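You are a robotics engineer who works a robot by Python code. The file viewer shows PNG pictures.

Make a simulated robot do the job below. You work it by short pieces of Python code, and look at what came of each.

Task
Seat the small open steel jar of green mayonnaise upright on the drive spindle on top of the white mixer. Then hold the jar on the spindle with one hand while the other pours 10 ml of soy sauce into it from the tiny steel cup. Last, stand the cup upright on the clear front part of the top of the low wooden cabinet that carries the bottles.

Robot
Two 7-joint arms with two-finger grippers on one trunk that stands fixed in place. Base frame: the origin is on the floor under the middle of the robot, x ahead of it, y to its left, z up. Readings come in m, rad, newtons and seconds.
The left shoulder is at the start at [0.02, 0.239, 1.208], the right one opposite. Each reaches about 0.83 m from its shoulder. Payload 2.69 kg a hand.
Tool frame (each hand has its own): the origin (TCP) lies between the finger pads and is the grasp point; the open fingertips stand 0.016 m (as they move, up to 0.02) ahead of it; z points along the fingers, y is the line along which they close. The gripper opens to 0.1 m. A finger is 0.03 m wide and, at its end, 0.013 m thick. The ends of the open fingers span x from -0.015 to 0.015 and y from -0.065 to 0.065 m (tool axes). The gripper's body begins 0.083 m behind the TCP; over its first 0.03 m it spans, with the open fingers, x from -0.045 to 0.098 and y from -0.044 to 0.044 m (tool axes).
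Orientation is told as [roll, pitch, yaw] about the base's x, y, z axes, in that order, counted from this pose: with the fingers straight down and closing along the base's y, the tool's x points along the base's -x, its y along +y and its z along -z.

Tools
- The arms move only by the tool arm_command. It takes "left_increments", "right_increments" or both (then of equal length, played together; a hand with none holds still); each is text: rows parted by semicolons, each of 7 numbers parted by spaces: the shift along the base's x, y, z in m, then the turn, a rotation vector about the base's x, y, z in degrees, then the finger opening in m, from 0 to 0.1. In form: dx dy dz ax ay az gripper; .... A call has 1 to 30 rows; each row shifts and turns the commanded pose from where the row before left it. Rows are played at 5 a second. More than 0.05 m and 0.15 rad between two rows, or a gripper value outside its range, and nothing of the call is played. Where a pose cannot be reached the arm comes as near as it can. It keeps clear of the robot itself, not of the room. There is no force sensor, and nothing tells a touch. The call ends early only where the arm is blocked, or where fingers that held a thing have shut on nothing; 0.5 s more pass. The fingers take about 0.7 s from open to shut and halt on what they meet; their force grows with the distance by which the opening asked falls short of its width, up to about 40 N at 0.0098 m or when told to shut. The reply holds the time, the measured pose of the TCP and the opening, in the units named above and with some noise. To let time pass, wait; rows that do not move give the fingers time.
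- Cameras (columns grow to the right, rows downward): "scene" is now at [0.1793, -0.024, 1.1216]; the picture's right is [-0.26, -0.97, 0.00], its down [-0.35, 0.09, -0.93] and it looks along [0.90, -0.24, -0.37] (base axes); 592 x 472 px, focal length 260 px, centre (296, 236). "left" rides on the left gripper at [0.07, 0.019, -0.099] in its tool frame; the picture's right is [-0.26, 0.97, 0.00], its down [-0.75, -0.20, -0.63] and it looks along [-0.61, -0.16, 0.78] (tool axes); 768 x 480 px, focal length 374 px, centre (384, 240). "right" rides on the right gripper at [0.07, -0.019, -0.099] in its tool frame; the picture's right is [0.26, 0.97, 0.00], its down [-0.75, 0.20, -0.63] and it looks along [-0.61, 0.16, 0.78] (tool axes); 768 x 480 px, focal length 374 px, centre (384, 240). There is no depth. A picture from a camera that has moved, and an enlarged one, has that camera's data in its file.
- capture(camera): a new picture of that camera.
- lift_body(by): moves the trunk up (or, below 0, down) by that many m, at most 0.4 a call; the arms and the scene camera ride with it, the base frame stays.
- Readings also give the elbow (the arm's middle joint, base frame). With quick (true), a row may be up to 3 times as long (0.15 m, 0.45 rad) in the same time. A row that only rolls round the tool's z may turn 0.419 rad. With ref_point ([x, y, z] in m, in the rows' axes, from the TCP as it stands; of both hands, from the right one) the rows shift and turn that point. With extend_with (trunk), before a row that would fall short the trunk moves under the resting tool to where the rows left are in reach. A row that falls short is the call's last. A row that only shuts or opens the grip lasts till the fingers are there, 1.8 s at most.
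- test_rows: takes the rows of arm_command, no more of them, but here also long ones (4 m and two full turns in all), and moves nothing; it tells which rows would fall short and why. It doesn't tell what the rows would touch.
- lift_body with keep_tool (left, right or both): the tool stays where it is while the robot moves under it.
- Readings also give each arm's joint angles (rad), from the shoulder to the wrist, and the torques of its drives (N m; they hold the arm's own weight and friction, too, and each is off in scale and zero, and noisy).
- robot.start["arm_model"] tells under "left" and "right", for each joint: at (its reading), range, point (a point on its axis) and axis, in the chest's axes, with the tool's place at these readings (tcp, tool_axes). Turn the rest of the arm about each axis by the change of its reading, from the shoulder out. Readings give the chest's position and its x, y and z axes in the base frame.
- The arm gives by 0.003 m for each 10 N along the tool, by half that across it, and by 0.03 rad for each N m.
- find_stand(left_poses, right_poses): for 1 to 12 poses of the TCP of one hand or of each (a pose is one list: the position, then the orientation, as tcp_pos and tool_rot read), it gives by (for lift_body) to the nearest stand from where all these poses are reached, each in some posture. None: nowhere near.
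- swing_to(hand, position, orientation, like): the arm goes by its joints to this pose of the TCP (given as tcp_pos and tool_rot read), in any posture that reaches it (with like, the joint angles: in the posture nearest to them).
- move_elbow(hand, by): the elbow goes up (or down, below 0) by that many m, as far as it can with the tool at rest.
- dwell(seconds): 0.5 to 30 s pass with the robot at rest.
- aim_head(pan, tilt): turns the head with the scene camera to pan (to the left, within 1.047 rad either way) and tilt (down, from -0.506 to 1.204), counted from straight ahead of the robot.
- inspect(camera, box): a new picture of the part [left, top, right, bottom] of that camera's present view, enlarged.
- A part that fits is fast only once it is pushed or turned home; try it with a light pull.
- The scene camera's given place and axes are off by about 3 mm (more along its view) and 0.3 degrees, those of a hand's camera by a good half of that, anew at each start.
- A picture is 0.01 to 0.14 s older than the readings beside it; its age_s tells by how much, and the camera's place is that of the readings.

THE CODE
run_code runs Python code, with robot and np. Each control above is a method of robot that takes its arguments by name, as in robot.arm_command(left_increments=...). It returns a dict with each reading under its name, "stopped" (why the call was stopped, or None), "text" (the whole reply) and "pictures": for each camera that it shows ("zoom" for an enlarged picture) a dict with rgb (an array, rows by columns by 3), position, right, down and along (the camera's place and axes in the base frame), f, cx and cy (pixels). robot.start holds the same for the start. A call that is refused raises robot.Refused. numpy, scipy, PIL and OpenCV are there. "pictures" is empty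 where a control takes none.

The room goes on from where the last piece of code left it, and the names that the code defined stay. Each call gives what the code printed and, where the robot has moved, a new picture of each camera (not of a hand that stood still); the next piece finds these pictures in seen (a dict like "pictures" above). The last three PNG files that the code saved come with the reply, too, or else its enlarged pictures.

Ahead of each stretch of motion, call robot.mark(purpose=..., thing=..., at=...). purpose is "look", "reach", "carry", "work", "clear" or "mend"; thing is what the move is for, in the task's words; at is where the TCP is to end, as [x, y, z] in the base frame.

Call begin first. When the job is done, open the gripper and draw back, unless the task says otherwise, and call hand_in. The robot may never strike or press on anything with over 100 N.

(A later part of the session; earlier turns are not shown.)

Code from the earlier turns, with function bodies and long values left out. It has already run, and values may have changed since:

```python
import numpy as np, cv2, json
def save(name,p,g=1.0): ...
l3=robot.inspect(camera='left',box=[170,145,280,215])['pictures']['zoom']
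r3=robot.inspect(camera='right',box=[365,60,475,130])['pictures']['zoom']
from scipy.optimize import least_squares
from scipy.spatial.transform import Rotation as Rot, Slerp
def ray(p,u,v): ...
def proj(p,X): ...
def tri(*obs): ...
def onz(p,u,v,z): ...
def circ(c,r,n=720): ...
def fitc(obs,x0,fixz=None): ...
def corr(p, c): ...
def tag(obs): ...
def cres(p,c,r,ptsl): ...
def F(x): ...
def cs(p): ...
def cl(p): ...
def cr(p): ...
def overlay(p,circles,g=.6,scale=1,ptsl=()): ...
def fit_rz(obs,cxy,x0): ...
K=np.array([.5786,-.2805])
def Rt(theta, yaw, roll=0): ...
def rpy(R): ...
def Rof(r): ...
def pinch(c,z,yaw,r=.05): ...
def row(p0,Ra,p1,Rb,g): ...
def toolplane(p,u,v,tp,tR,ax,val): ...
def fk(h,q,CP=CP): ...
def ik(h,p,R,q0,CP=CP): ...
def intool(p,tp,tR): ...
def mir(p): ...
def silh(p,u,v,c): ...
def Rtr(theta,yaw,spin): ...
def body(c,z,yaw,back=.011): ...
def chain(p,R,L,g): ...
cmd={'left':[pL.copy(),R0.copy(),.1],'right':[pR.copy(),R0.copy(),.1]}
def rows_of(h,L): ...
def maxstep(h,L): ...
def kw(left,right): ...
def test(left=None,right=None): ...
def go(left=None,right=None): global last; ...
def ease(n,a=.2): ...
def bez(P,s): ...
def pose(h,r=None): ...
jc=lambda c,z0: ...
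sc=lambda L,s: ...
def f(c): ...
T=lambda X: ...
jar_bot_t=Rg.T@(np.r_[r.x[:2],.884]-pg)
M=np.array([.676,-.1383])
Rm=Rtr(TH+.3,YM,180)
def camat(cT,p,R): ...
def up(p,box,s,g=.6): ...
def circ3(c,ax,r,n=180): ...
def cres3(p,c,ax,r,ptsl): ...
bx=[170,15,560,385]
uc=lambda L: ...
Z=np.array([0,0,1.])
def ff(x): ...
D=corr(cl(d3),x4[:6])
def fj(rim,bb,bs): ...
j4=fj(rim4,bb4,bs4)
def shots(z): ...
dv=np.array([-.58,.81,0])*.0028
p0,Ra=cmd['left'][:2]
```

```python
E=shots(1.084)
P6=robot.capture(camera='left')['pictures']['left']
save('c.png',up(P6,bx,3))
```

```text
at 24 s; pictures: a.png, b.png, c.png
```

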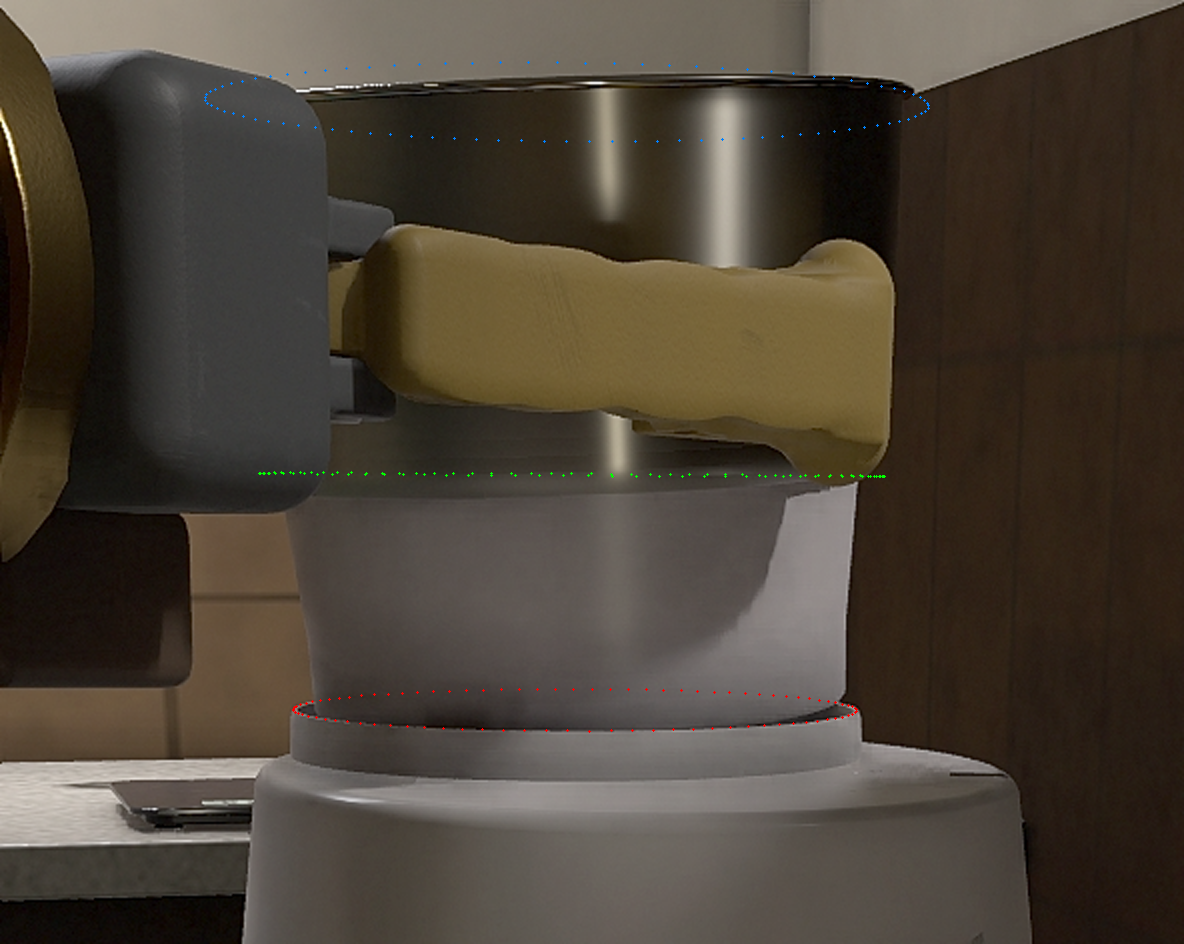

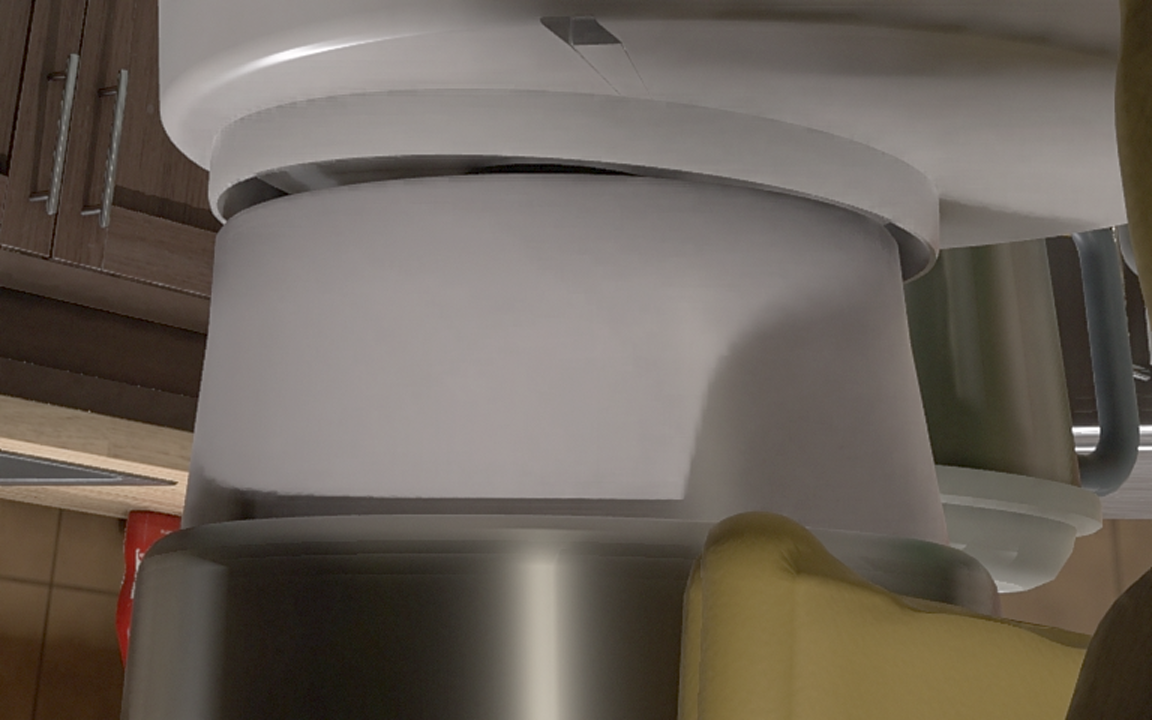

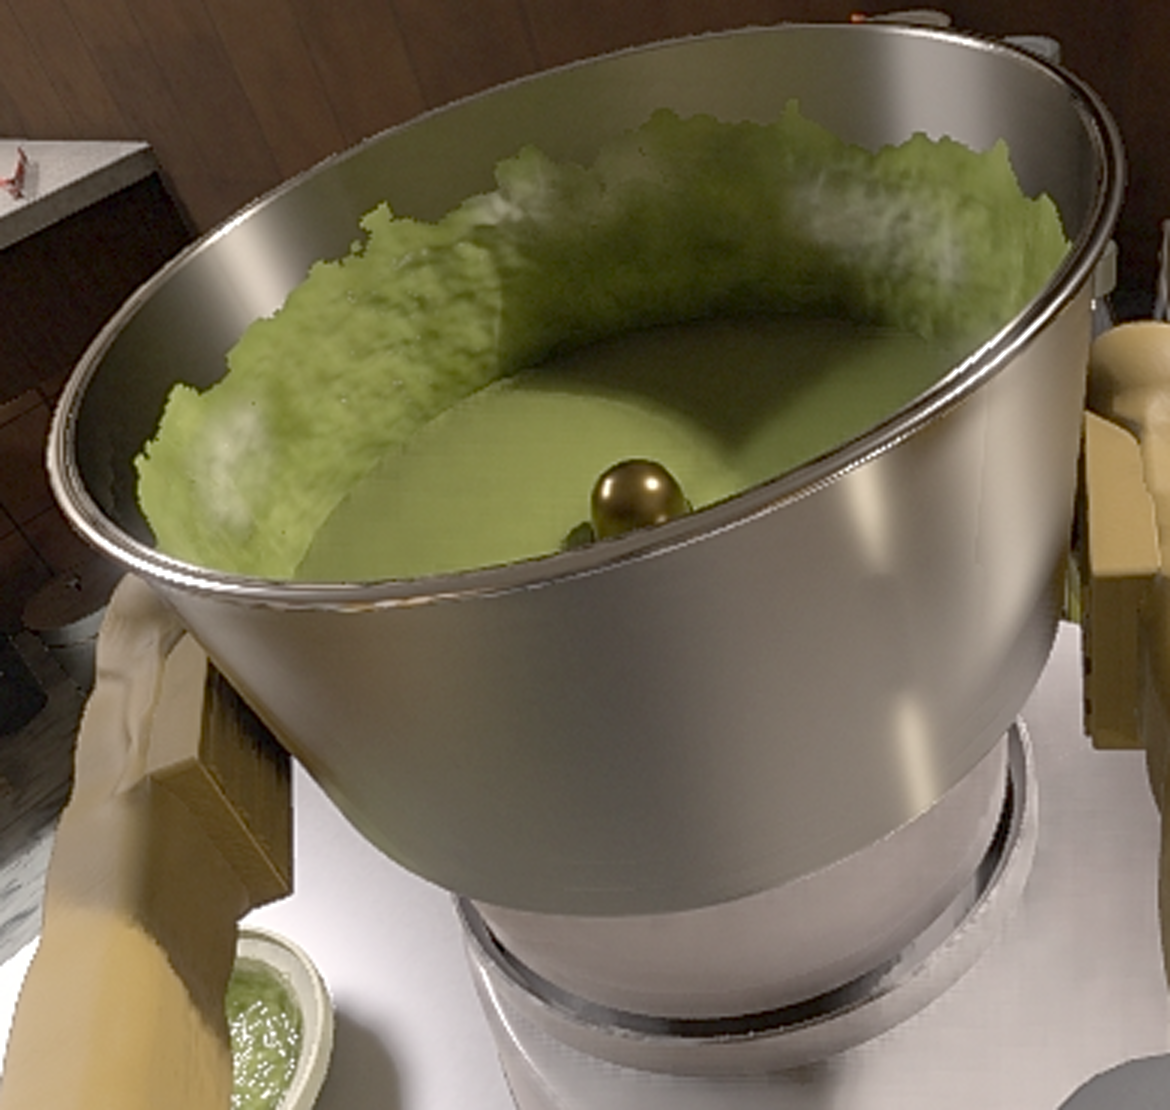

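```python
rim6=uc([(47,462),(100,551),(200,596),(330,613),(600,565),(800,498),(1000,374),(1100,265),(1127,175),(1080,83),(870,23),(600,59),(400,125),(200,237),(90,345)])
bb6=uc([(480,902),(600,916),(750,894),(900,828),(1000,745)])
bs6=sc([(200,394),(320,455),(460,477),(650,450),(800,370),(900,262)],1.5)
rg6=sc([(100,345),(230,460),(380,512),(480,520),(680,484),(850,390),(975,235),(1003,100)],1.5)
j6=fj(rim6,bb6,bs6);print(j6-j4,np.degrees(j6[3:]-j4[3:]))
dR=cmd['left'][1]@Rm.T
ax=dR@np.r_[j6[3:]-j4[3:],1];print('axis world',ax,np.degrees(ax[:2]))
r=least_squares(lambda x:cres3(D,x,dR.T@Z,.045,rg6),np.r_[M,1.095],x_scale=.01);print('foot - ring',dR@(j6[:3]-r.x))
# right camera: correct it on the ring, then fit
ringR=sc([(209,200),(260,174),(400,155),(560,158),(740,182),(880,220),(939,250),(920,276)],1.5)
ringRb=sc([(260,110),(400,91),(560,92),(740,114),(880,155)],1.5)
r=least_squares(lambda c:np.r_[cres(corr(cr(E[1]),c),[*M,1.0841],.0449,ringR),cres(corr(cr(E[1]),c),[*M,1.0762],.0452,ringRb),c/np.r_[[.005]*3,[.002]*3]*.3],np.zeros(6),x_scale=.01);cR2=r.x;print(cR2,r.fun.round(1))
ER=corr(cr(E[1]),cR2);ES=cs(E[0])
def f(x):
    b=x[:3];a=np.r_[x[3:],1];a/=np.linalg.norm(a)
    return np.r_[cres3(ER,b,a,.0418,sc([(217,235),(280,199),(400,179),(560,173),(700,181)],1.5)),
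      cres3(ES,b,a,.0418,sc([(845,695),(800,710),(740,720),(316,709)],2)),
      cres3(ES,b+.086*a,a,.0536,sc([(300,90),(450,82),(600,76),(780,73),(880,79),(916,91)],2))]
r=least_squares(f,np.r_[M,1.084,0,0],x_scale=.01);print(r.x[:3]-[*M,1.0841],np.degrees(r.x[3:]),r.fun.round(1))
```

```text
[ 0.0029 -0.0023  0.0013 -0.0332  0.0211] [-1.8999  1.2116]
axis world [-0.0382  0.0431  0.9991] [-2.1863  2.4716]
foot - ring [ 0.0009 -0.0003  0.0026]
[-0.0034  0.0005 -0.0022  0.0009  0.0001 -0.0012] [ 0.3  0.2  0.7  0.8  0.4 -0.1  0.9 -0.4 -0.4 -0.5 -0.5 -0.6 -0.9 -0.2  0.  -0.1  0.1  0.  -0.2]
[ 0.0015 -0.0013  0.0007] [-2.2805  2.4007] [-0.1  0.   0.4  0.6  0.7  0.4 -1.  -1.   0.6  0.2  0.4  0.1 -0.4 -0.1 -0.1]
at 24 s; pictures: none, as the robot has not moved
```

```python
p0,Ra=cmd['left'][:2]
robot.mark(purpose='work',thing='small open steel jar of green mayonnaise',at=(p0+[0,0,-.009]).tolist())
go(left=[(p0+np.array([-.0022,.0019,-.0015])*s,Ra,.085) for s in(.35,.7,1)])
E=shots(1.084)
```

```text
left err [-0.0012  0.0006  0.0006] [ 0.2   0.03 -0.32]
time_s: 25.2
left_tcp_pos: [0.6615, -0.1205, 1.1316]
left_tool_rot: [0.187, 1.522, 2.485]
left_opening: 0.0976
left_joint angles: [1.192, 0.164, 1.993, 1.297, 0.543, 0.297, 0.543]
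left_joint torques: [19.58, -0.83, 8.12, 4.3, -0.12, -1.53, -0.11]
left_elbow: [0.3228, 0.2645, 1.0973]
right_tcp_pos: [0.5555, -0.2998, 1.0705]
right_tool_rot: [0.004, -0.352, 0.521]
right_opening: 0.0779
right_joint angles: [2.515, 0.363, 0.066, 1.642, -0.173, -0.578, -0.602]
right_joint torques: [16.33, -3.48, 2.97, -4.89, 0.02, 0.23, -0.05]
right_elbow: [0.2189, -0.3538, 1.4357]
left joints allow a turn about the tool's z of: [6.109, -3.316]
trunk travel left (down, up): [-0.434, 0.256]
chest position: [0.022, 0.001, 1.2061]
chest axes: [[0.9998, 0.0, -0.0177], [0.0, 1.0, 0.0002], [0.0177, -0.0002, 0.9998]]
head pan, tilt: [-0.26, 0.358]
at 25 s; pictures: scene, a.png, b.png, c.png
```

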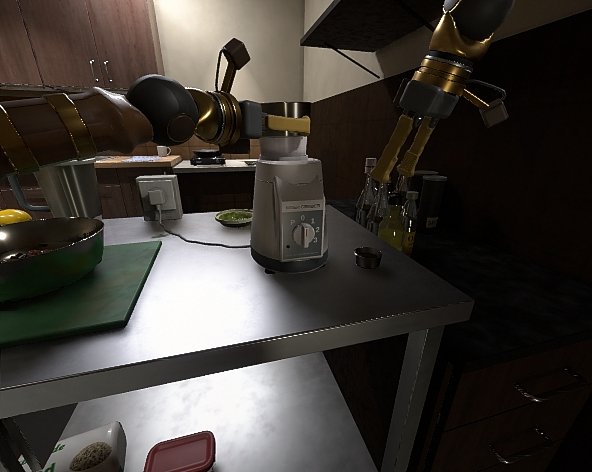

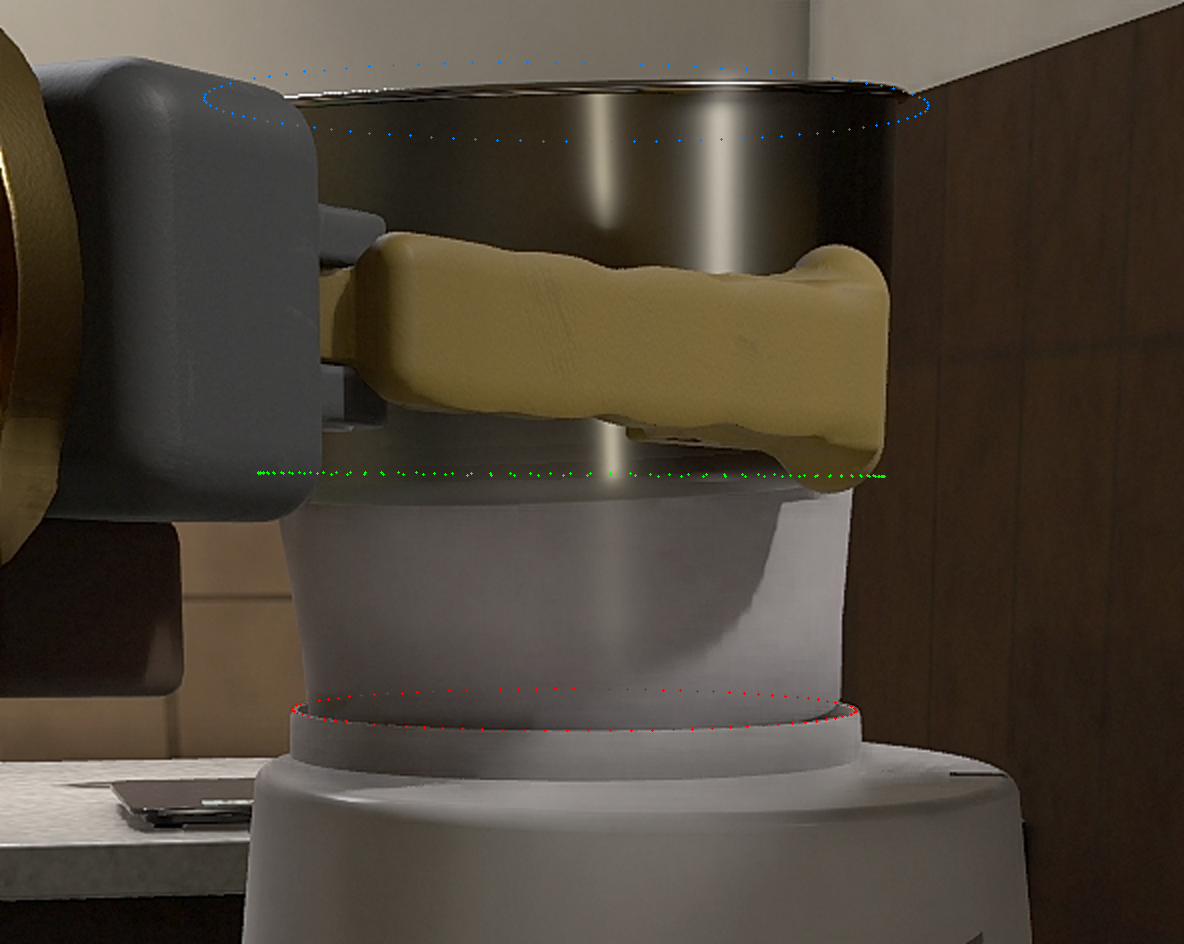

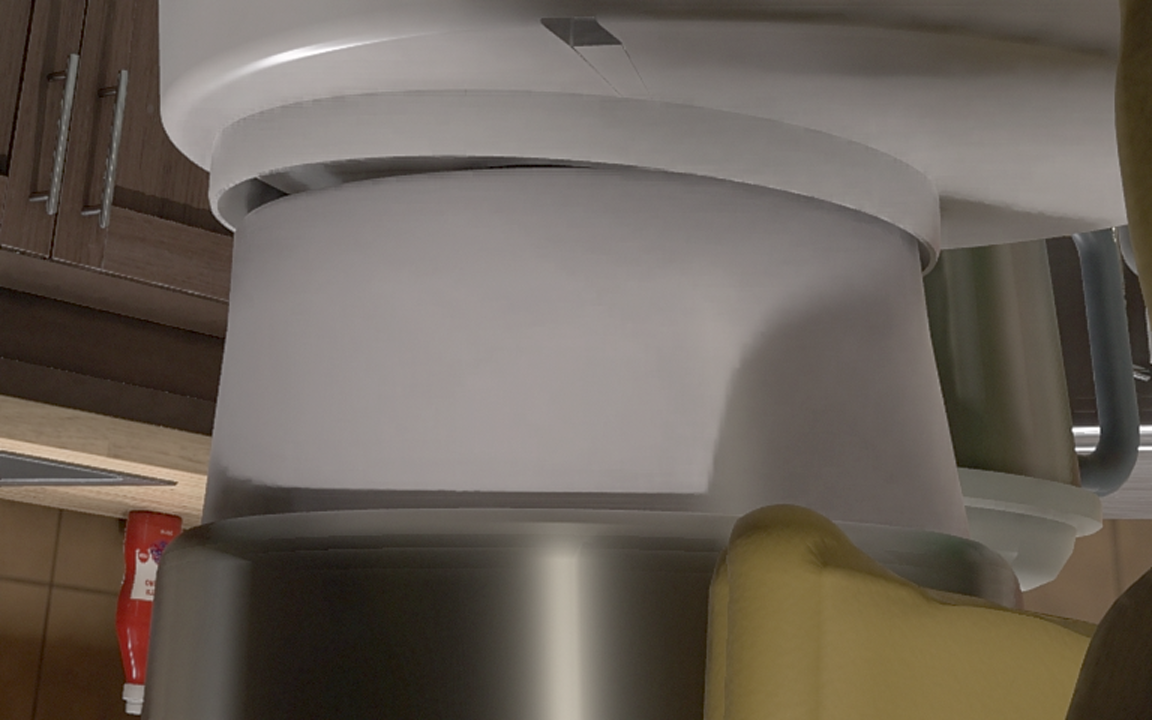

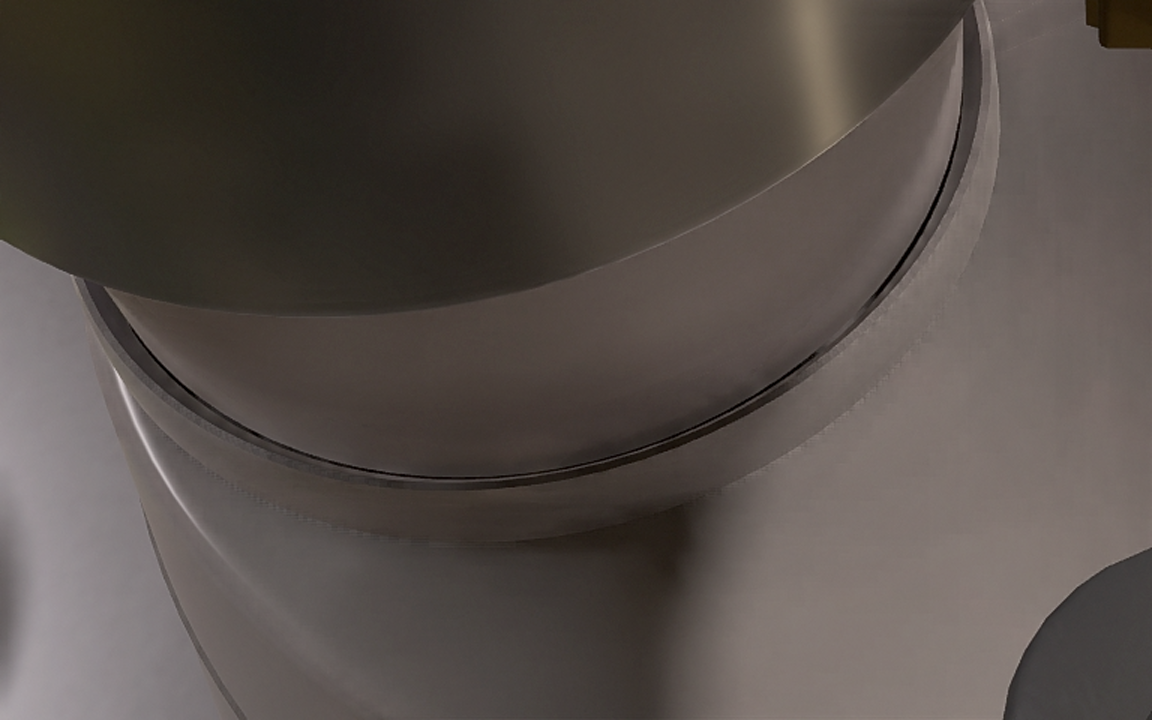

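```python
p0,Ra=cmd['left'][:2]
foot_t=jar_bot_t+Rm.T@(j6-j4)[:3]
go(left=[(p0+np.array([0,.0002,-.004])*s,Ra,.085) for s in(.3,.65,1)])
if last['left_joint torques'][5]<-1.15:
    b0=cmd['left'][0]+Ra@foot_t;L=[]
    for s in ease(6,.3):
        R=Rot.from_rotvec(np.cross(ax,Z)*s).as_matrix()@Ra
        L.append((b0+[0,0,-.0055*s]-R@foot_t,R,.085))
    go(left=L)
E=shots(1.076)
```

```text
left err [-0.001   0.0005  0.0019] [ 0.25  0.07 -0.32]
time_s: 26.1
left_tcp_pos: [0.6617, -0.1204, 1.1289]
left_tool_rot: [0.183, 1.521, 2.481]
left_opening: 0.0976
left_joint angles: [1.189, 0.164, 1.993, 1.292, 0.543, 0.293, 0.541]
left_joint torques: [20.47, -1.42, 8.19, 4.1, -0.14, -1.53, -0.08]
left_elbow: [0.3245, 0.2638, 1.0988]
right_tcp_pos: [0.5554, -0.2997, 1.0705]
right_tool_rot: [0.004, -0.352, 0.521]
right_opening: 0.0779
right_joint angles: [2.515, 0.363, 0.066, 1.642, -0.173, -0.578, -0.602]
right_joint torques: [16.37, -3.61, 2.94, -4.89, 0.05, 0.19, -0.03]
right_elbow: [0.2189, -0.3538, 1.4357]
left joints allow a turn about the tool's z of: [6.109, -3.316]
trunk travel left (down, up): [-0.434, 0.256]
chest position: [0.0219, 0.0011, 1.2061]
chest axes: [[0.9998, 0.0, -0.0177], [0.0, 1.0, 0.0001], [0.0177, -0.0001, 0.9998]]
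head pan, tilt: [-0.26, 0.358]
left err [-0.0012 -0.0003  0.0035] [ 0.15 -0.16 -0.11]
time_s: 27.7
left_tcp_pos: [0.6633, -0.1232, 1.1262]
left_tool_rot: [0.065, 1.468, 2.367]
left_opening: 0.0976
left_joint angles: [1.243, 0.168, 1.934, 1.281, 0.595, 0.328, 0.557]
left_joint torques: [15.0, -1.28, 4.85, 3.31, 0.12, -0.48, 0.04]
left_elbow: [0.3273, 0.2653, 1.1115]
right_tcp_pos: [0.5555, -0.2998, 1.0704]
right_tool_rot: [0.004, -0.352, 0.521]
right_opening: 0.0779
right_joint angles: [2.513, 0.363, 0.066, 1.642, -0.173, -0.578, -0.602]
right_joint torques: [16.16, -3.4, 2.82, -4.96, 0.05, 0.17, -0.06]
right_elbow: [0.2189, -0.3538, 1.4357]
left joints allow a turn about the tool's z of: [5.76, -3.316]
trunk travel left (down, up): [-0.434, 0.256]
chest position: [0.022, 0.001, 1.2061]
chest axes: [[0.9998, 0.0, -0.0177], [0.0, 1.0, 0.0002], [0.0177, -0.0002, 0.9998]]
head pan, tilt: [-0.26, 0.358]
at 28 s; pictures: scene, left, a.png, b.png, c.png
```

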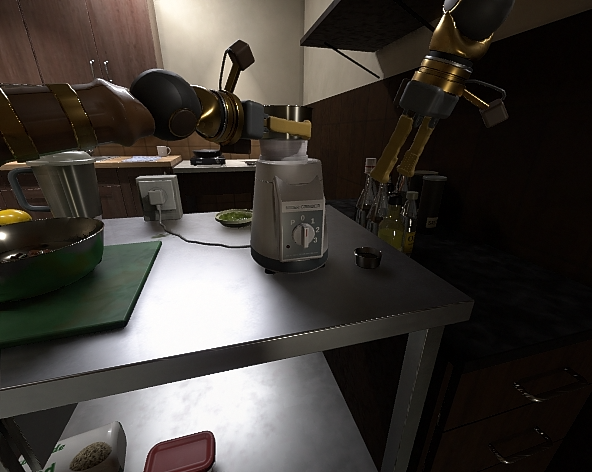

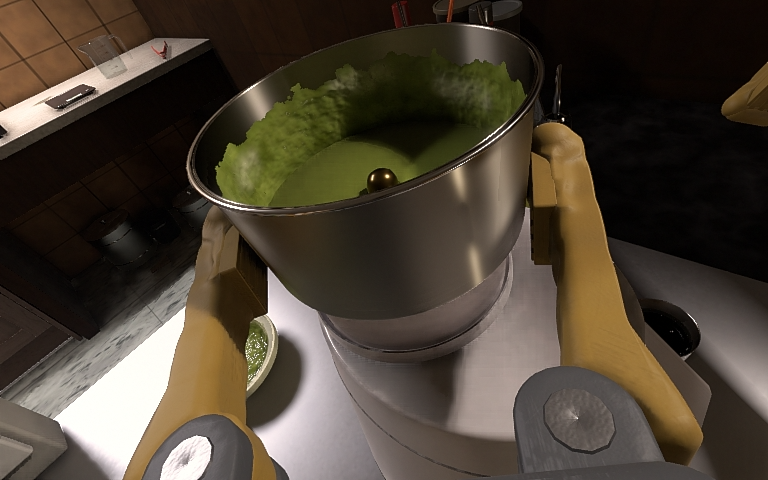

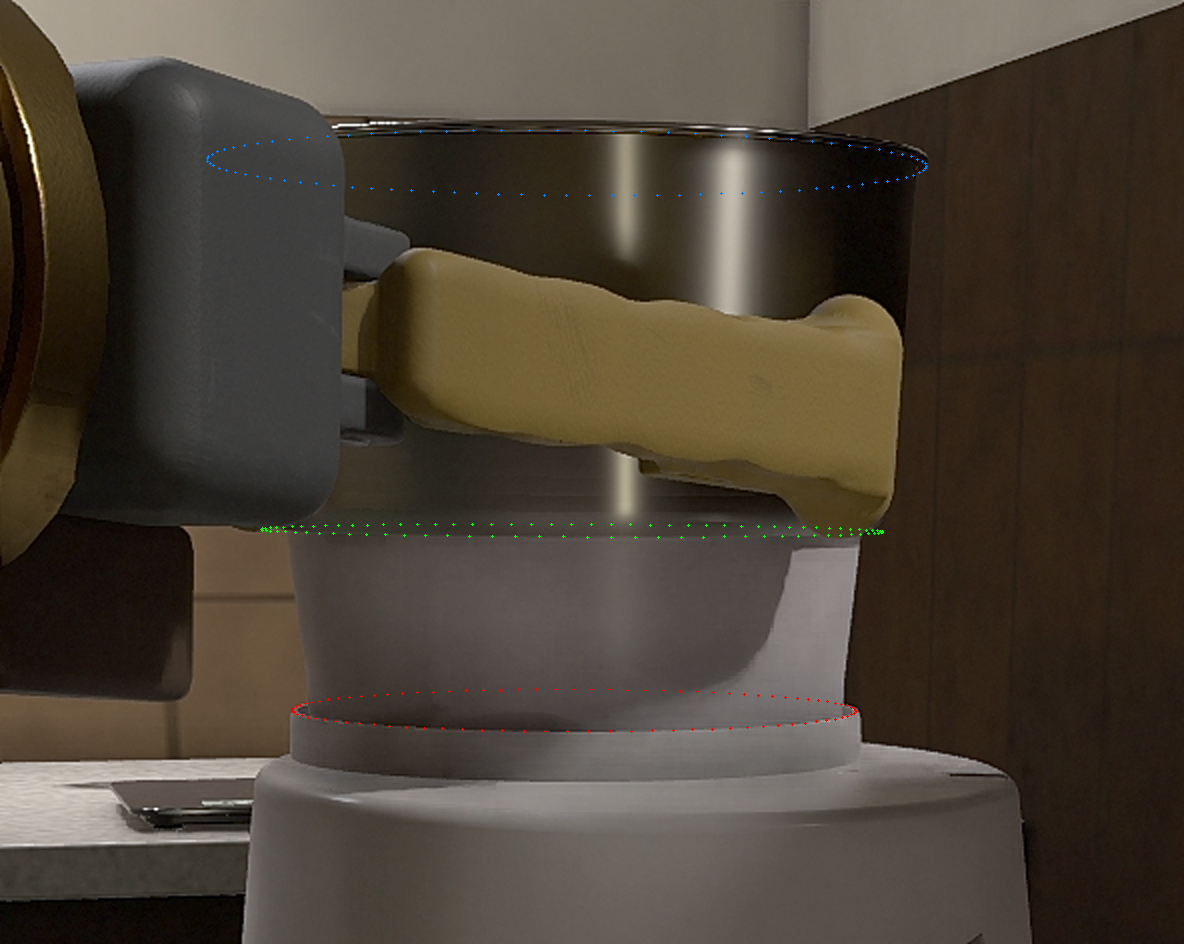

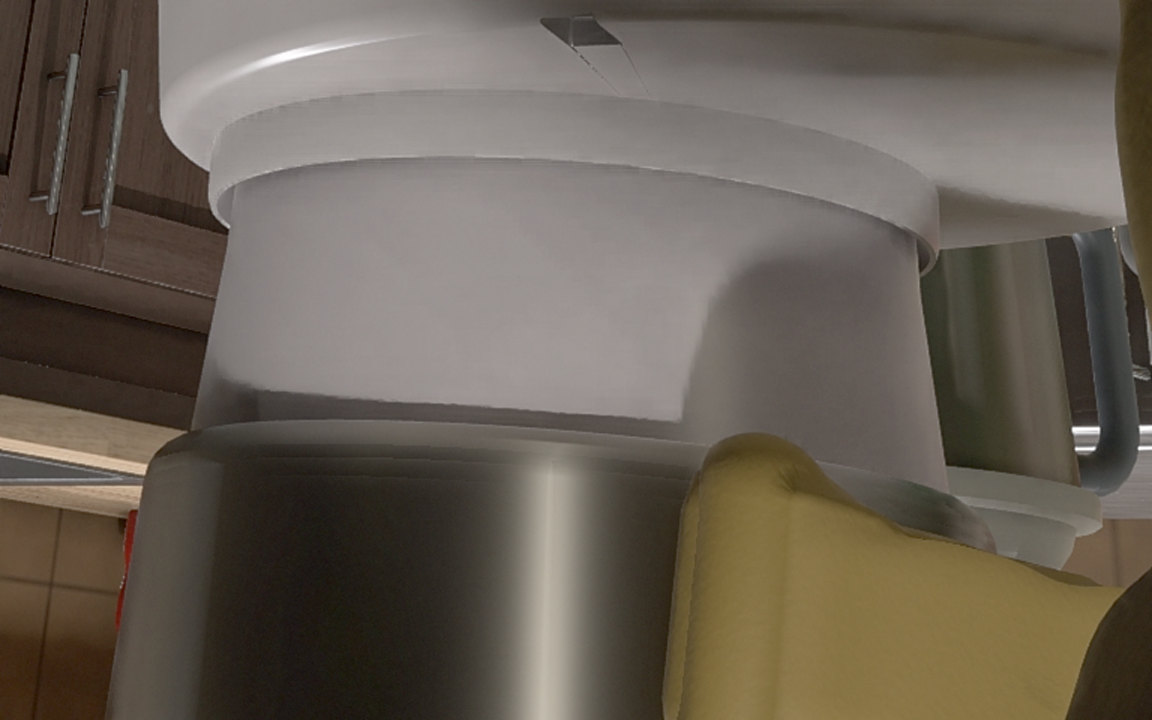

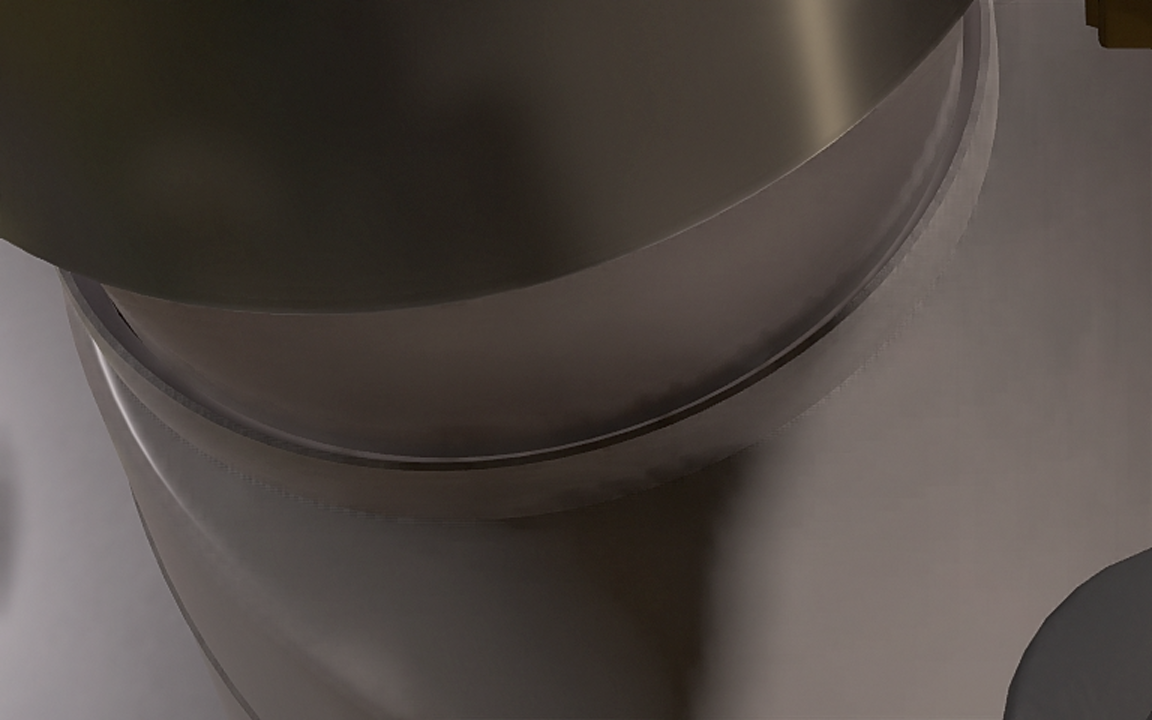

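```python
YP=36;tR_=np.array([np.cos(np.radians(YP)),np.sin(np.radians(YP)),0])
Rk=Rt(15,30);tk=np.array([np.cos(np.radians(30)),np.sin(np.radians(30)),0])
pk=np.r_[K,.9095]-.002*tk
prek=pk-.05*Rk[:,2]
p0,Ra,g0=cmd['right'];sr=Slerp([0,1],Rot.from_matrix([Ra,Rk]))
L=[(p0+(prek-p0)*s,sr(s).as_matrix(),.078) for s in ease(8,.35)]
lip_t=Rk.T@(np.r_[K,.9096]-.026*tk-pk)
def pourpose(tilt,z=1.19,off=-.008):
    R=Rt(15+tilt,YP);return np.r_[M,z]+off*tR_-R@lip_t,R
test(right=L+[(pk,Rk,.04),(pk+[0,0,.3],Rk,.04),(*pourpose(12,1.2),.04),(*pourpose(55,1.18),.04),(*pourpose(12,1.2),.04),(np.array([.56,-.4,1.15]),Rt(15,15),.04),(np.array([.52,-.57,.95]),Rt(15,0),.04),(np.array([.52,-.57,.79]),Rt(15,0),.04)])
robot.mark(purpose='reach',thing='tiny steel cup',at=pk.tolist())
go(right=L)
```

```text
right (16, np.float64(0.3048), np.float64(0.75))
every row is in reach
right err [-0.0034 -0.0015  0.0016] [-0.   -0.21 -0.01]
time_s: 29.7
left_tcp_pos: [0.6633, -0.1231, 1.1262]
left_tool_rot: [0.065, 1.468, 2.369]
left_opening: 0.0976
left_joint angles: [1.243, 0.166, 1.936, 1.281, 0.593, 0.33, 0.559]
left_joint torques: [15.16, -0.98, 4.6, 3.08, 0.22, -0.53, -0.04]
left_elbow: [0.3273, 0.2653, 1.1115]
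right_tcp_pos: [0.5623, -0.2895, 0.9594]
right_tool_rot: [-0.002, -0.265, 0.524]
right_opening: 0.0779
right_joint angles: [2.234, 0.298, 0.091, 1.559, -0.175, -0.452, -0.585]
right_joint torques: [17.92, -2.58, 2.02, -4.32, -0.03, 0.21, 0.0]
right_elbow: [0.2846, -0.3329, 1.3738]
right joints allow a turn about the tool's z of: [4.363, -2.967]
trunk travel left (down, up): [-0.434, 0.256]
chest position: [0.0219, 0.001, 1.2061]
chest axes: [[0.9998, 0.0, -0.0177], [0.0, 1.0, 0.0001], [0.0177, -0.0001, 0.9998]]
head pan, tilt: [-0.26, 0.358]
at 30 s; pictures: scene, right
```

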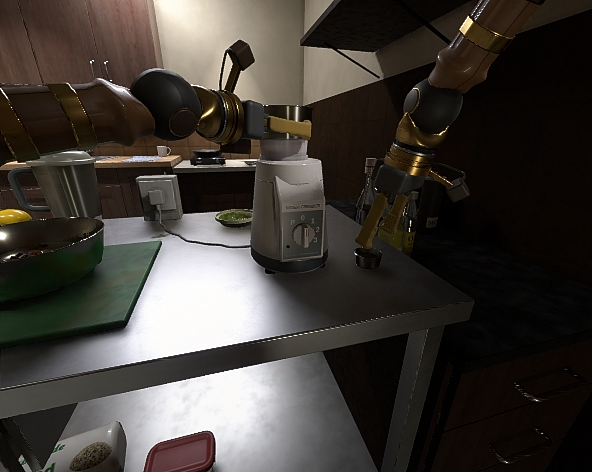

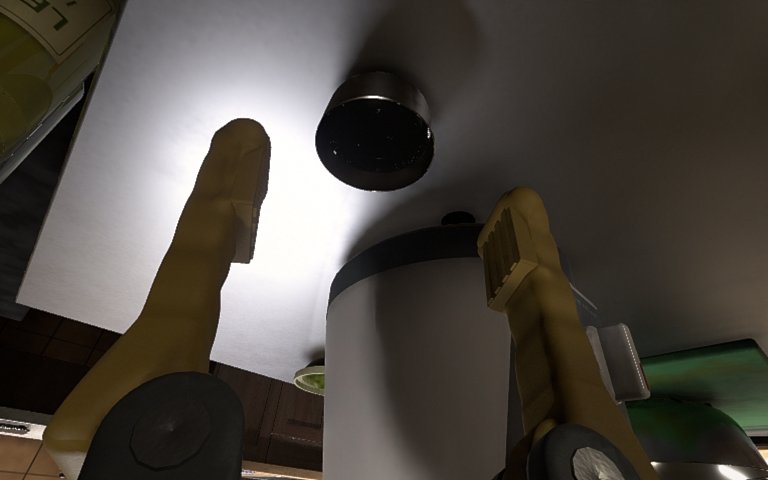

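```python
P7=dict(seen);st7=last
k1=robot.inspect(camera='right',box=[300,60,450,200])['pictures']['zoom']
k2=robot.inspect(camera='scene',box=[335,205,420,280])['pictures']['zoom']
ov=[([*K,.9096],.0262),([*K,.898],.0242),([*K,.887],.0236)]
save('a.png',overlay(cr(k1),[],.45,2)[:,250:1290]);save('b.png',overlay(cs(k2),ov,.5,2));save('c.png',overlay(cr(k1),ov,.45,2)[:,250:1290])
```

```text
at 30 s; pictures: a.png, b.png, c.png
```

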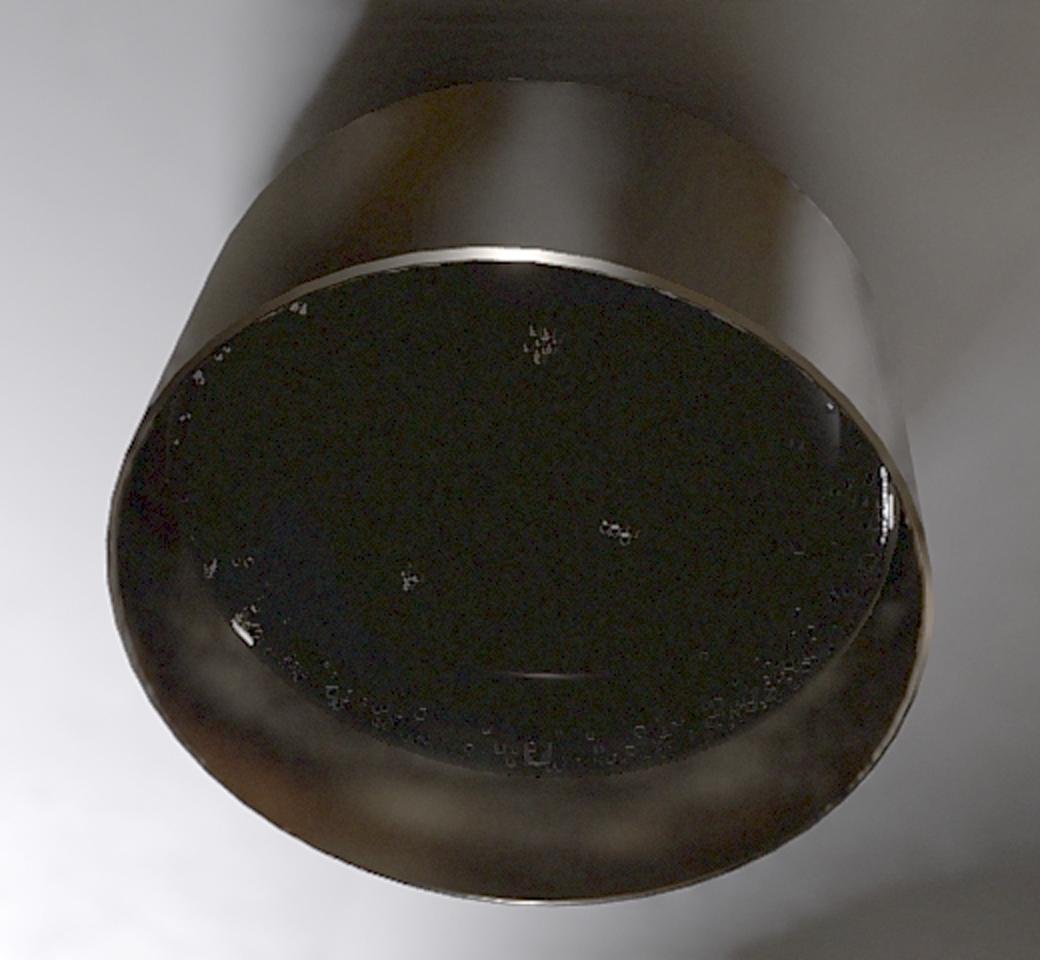

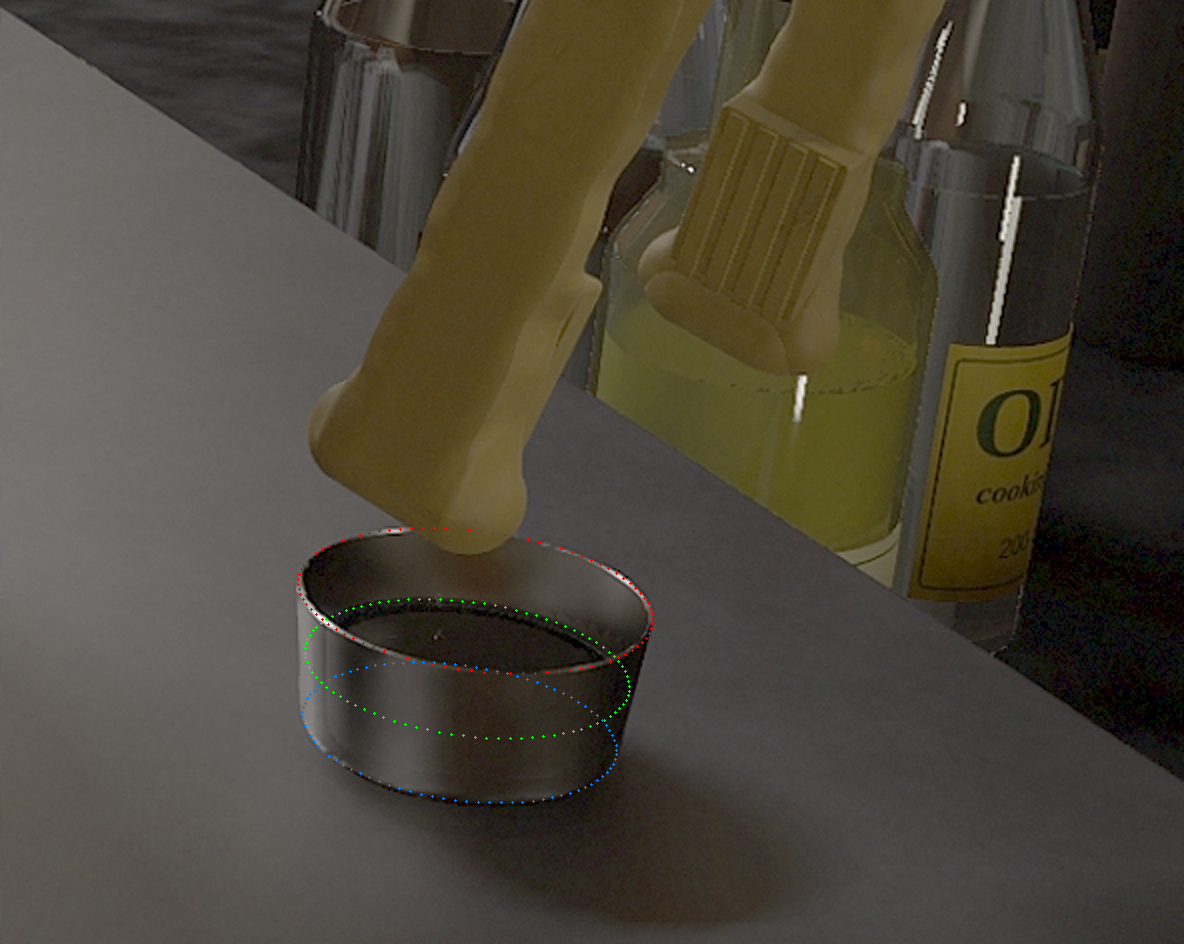

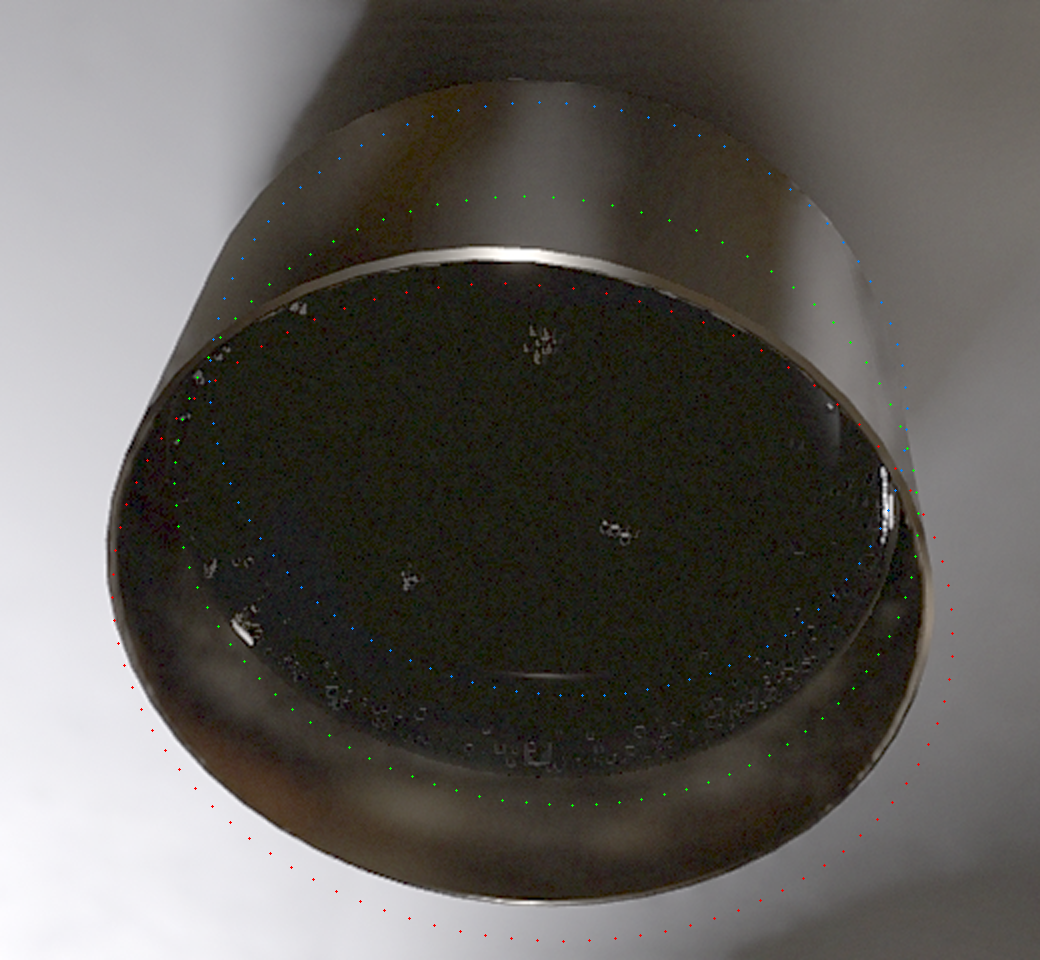

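```python
kc=lambda L:[((u+250)/2,v/2) for u,v in L]
rimo=kc([(107,550),(135,680),(220,793),(370,877),(550,906),(720,877),(850,797),(920,680),(934,590),(900,465),(800,352),(660,273),(500,246),(350,263),(230,326),(140,428)])
rimi=kc([(500,262),(350,280),(660,291),(800,371),(230,342),(119,550),(922,590),(550,899)])
lev=kc([(190,545),(240,642),(330,715),(440,763),(560,778),(680,762),(790,703),(865,618),(896,530)])
bot=kc([(240,215),(320,140),(420,92),(530,78),(660,97),(780,168),(850,250)])
def f(x):
    p=corr(cr(k1),x[:6]);c=np.r_[K,.9096]
    return np.r_[cres(p,c,x[6],rimo),cres(p,c,x[7],rimi),cres(p,c-[0,0,x[8]],x[9],lev),cres(p,c-[0,0,x[10]],x[11],bot),x[:6]/np.r_[[.004]*3,[.002]*3]*.1,(x[6]-.0261)/.0002*.1]
r=least_squares(f,np.r_[np.zeros(6),.026,.025,.0116,.0242,.0225,.0236],x_scale=.01);xk=r.x;print(xk.round(5),r.fun.round(2))
Kc=corr(cr(k1),xk[:6])
for uv in kc([(215,265),(185,330),(160,390),(880,315),(900,400),(915,480)]):print(silh(Kc,*uv,K))
print('bubbles',tri((Kc,)+kc([(540,342)])[0],(cr(r3),344,181),(cl(l3),311,213)),tri((Kc,)+kc([(408,578)])[0],(cr(r3),345,286),(cl(l3),382,282)))
k3=robot.inspect(camera='right',box=[170,110,330,275])['pictures']['zoom']
k4=robot.inspect(camera='right',box=[440,175,600,325])['pictures']['zoom']
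save('a.png',overlay(k3,[],.55,1.5));save('b.png',overlay(k4,[],.45,1.5))
```

```text
[ 0.0055  0.0009  0.      0.0006  0.0032 -0.0002  0.026   0.0251  0.0107  0.0237  0.0216  0.0235] [-0.12  0.08  0.28  0.07 -0.12 -0.06  0.02 -0.18 -0.05  0.06 -0.09  0.12  0.04  0.21 -0.09 -0.17 -0.08  0.1  -0.07 -0.12  0.06  0.01  0.1  -0.02 -0.3   0.14
 -0.03  0.01 -0.04  0.12 -0.04  0.02  0.13  0.14 -0.13 -0.03 -0.06  0.21 -0.03 -0.1   0.14  0.02  0.    0.03  0.16 -0.01 -0.07]
(0.0235, 0.8845)
(0.0243, 0.8924)
(0.0248, 0.8993)
(0.0227, 0.8789)
(0.024, 0.8891)
(0.0249, 0.8979)
bubbles (array([ 0.5694, -0.2884,  0.8977]), [0.0003, 0.0001, 0.0004]) (array([ 0.5893, -0.282 ,  0.8979]), [0.0001, 0.0001, 0.0002])
at 30 s; pictures: a.png, b.png
```

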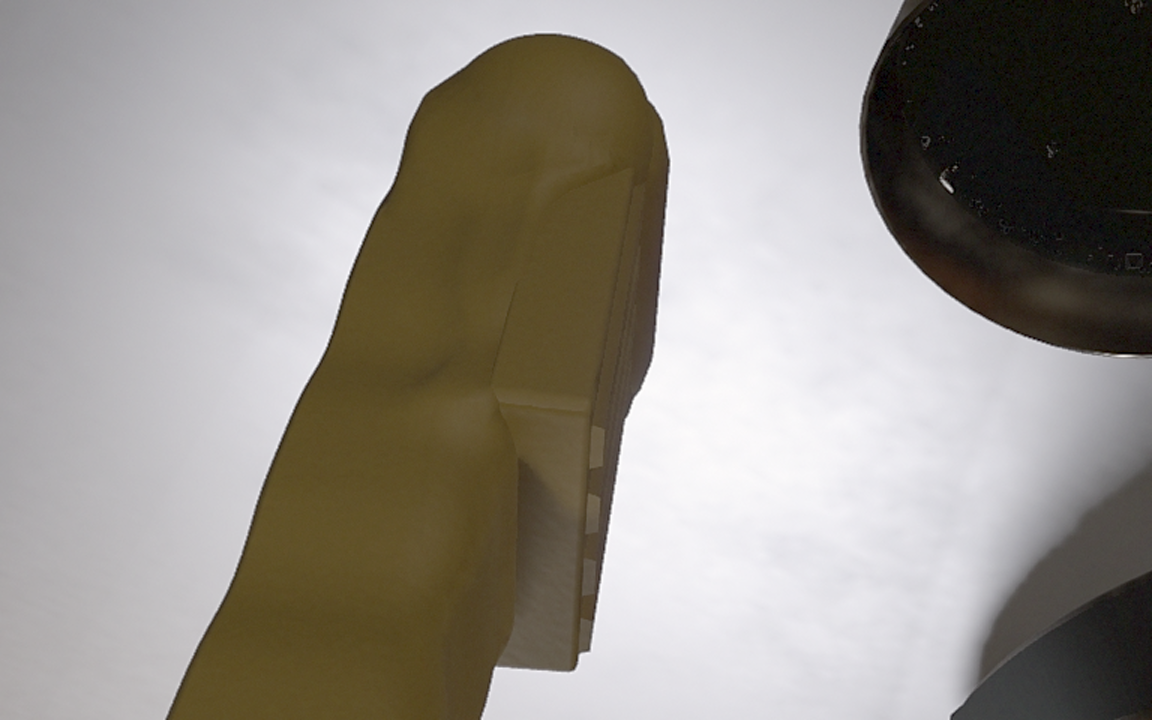

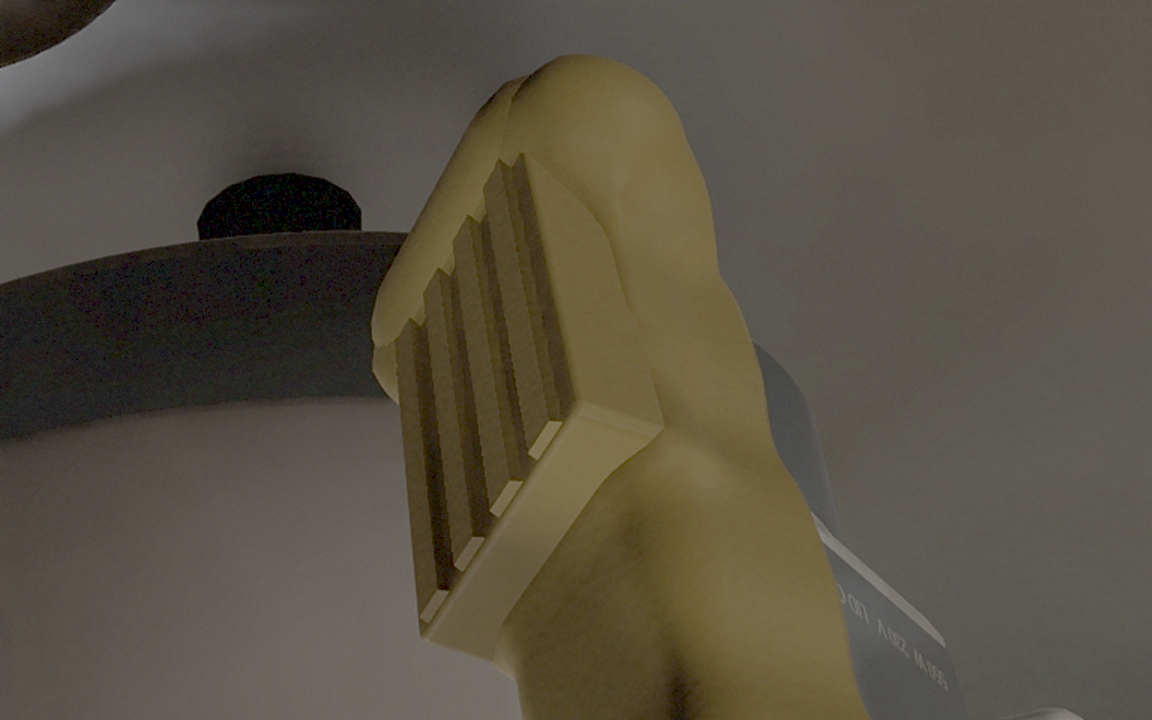

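```python
K3=corr(cr(k3),xk[:6]);K4=corr(cr(k4),xk[:6]);K2=cs(k2)
tp,tR=cmd['right'][:2]
for n,o in dict(Rrear=((K3,590/1.5,406/1.5),(K2,424,84)),Rrearfar=((K3,575/1.5,669/1.5),(K2,362.5,53)),Rtip=((K3,632/1.5,168/1.5),(K2,397.5,161)),Lrear=((K4,578/1.5,406/1.5),(K2,301,141))).items():
    X,e=tri(*o);print(n,T(X),e)
print('cup',T([*K,.9096]))
# table height near the cup, from the table's right edge seen in both cameras
o1,d1_=ray(K2,200/2,138/2);o2,d2_=ray(K2,1100/2,727/2);nS=np.cross(d1_,d2_)
Pr=corr(cr(P7['right']),xk[:6])
for uv in[(125,0),(88,105),(17,302)]:
    o,d=ray(Pr,*uv);print(o+d*np.dot(o1-o,nS)/np.dot(d,nS))
```

```text
Rrear [ 0.013  -0.032  -0.0252] [0.0001, 0.0001]
Rrearfar [-0.0073 -0.0321 -0.0249] [0.0002, 0.0002]
Rtip [ 0.0135 -0.0364  0.0018] [0.0004, 0.0004]
Lrear [ 0.0123  0.0381 -0.0245] [0.0002, 0.0002]
cup [-0.002   0.      0.0504]
[ 0.6133 -0.3822  0.8843]
[ 0.6786 -0.3817  0.8848]
[ 1.0076 -0.3807  0.886 ]
at 30 s; pictures: none, as the robot has not moved
```

```python
low=tp+tR@toolplane(K2,475/2,553/2,tp,tR,1,.049);print('lowest tip',low)
pk=tp+tR@np.array([-.004,-.003,.054]);clear=low[2]+pk[2]-tp[2]-.8845;print('clearance',clear)
assert .002<clear<.011
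robot.mark(purpose='reach',thing='tiny steel cup',at=pk.tolist())
L=[(tp+(pk-tp)*s,Rk,.078-.008*s) for s in ease(7,.35)]+[(pk,Rk,.058),(pk,Rk,.05),(pk,Rk,.04),(pk,Rk,.04)]
go(right=L)
```

```text
lowest tip [ 0.5322 -0.2507  0.9405]
clearance 0.004902160363053243
right err [-0.0001  0.0003  0.0014] [ 0.21 -0.03  0.07]
time_s: 32.8
left_tcp_pos: [0.6632, -0.1231, 1.1262]
left_tool_rot: [0.065, 1.468, 2.369]
left_opening: 0.0976
left_joint angles: [1.243, 0.166, 1.936, 1.281, 0.593, 0.33, 0.559]
left_joint torques: [15.14, -0.71, 5.33, 3.49, 0.22, -0.57, 0.0]
left_elbow: [0.3273, 0.2653, 1.1115]
right_tcp_pos: [0.5825, -0.2813, 0.9081]
right_tool_rot: [0.003, -0.264, 0.524]
right_opening: 0.05
right_joint angles: [2.066, 0.283, 0.133, 1.419, -0.166, -0.431, -0.593]
right_joint torques: [19.13, -1.16, 1.88, -3.8, -0.06, 0.07, -0.01]
right_elbow: [0.3068, -0.3234, 1.3292]
right joints allow a turn about the tool's z of: [4.363, -2.967]
trunk travel left (down, up): [-0.434, 0.256]
chest position: [0.0219, 0.0011, 1.2061]
chest axes: [[0.9998, 0.0, -0.0176], [0.0, 1.0, 0.0001], [0.0176, -0.0001, 0.9998]]
head pan, tilt: [-0.26, 0.358]
at 33 s; pictures: scene, right
```

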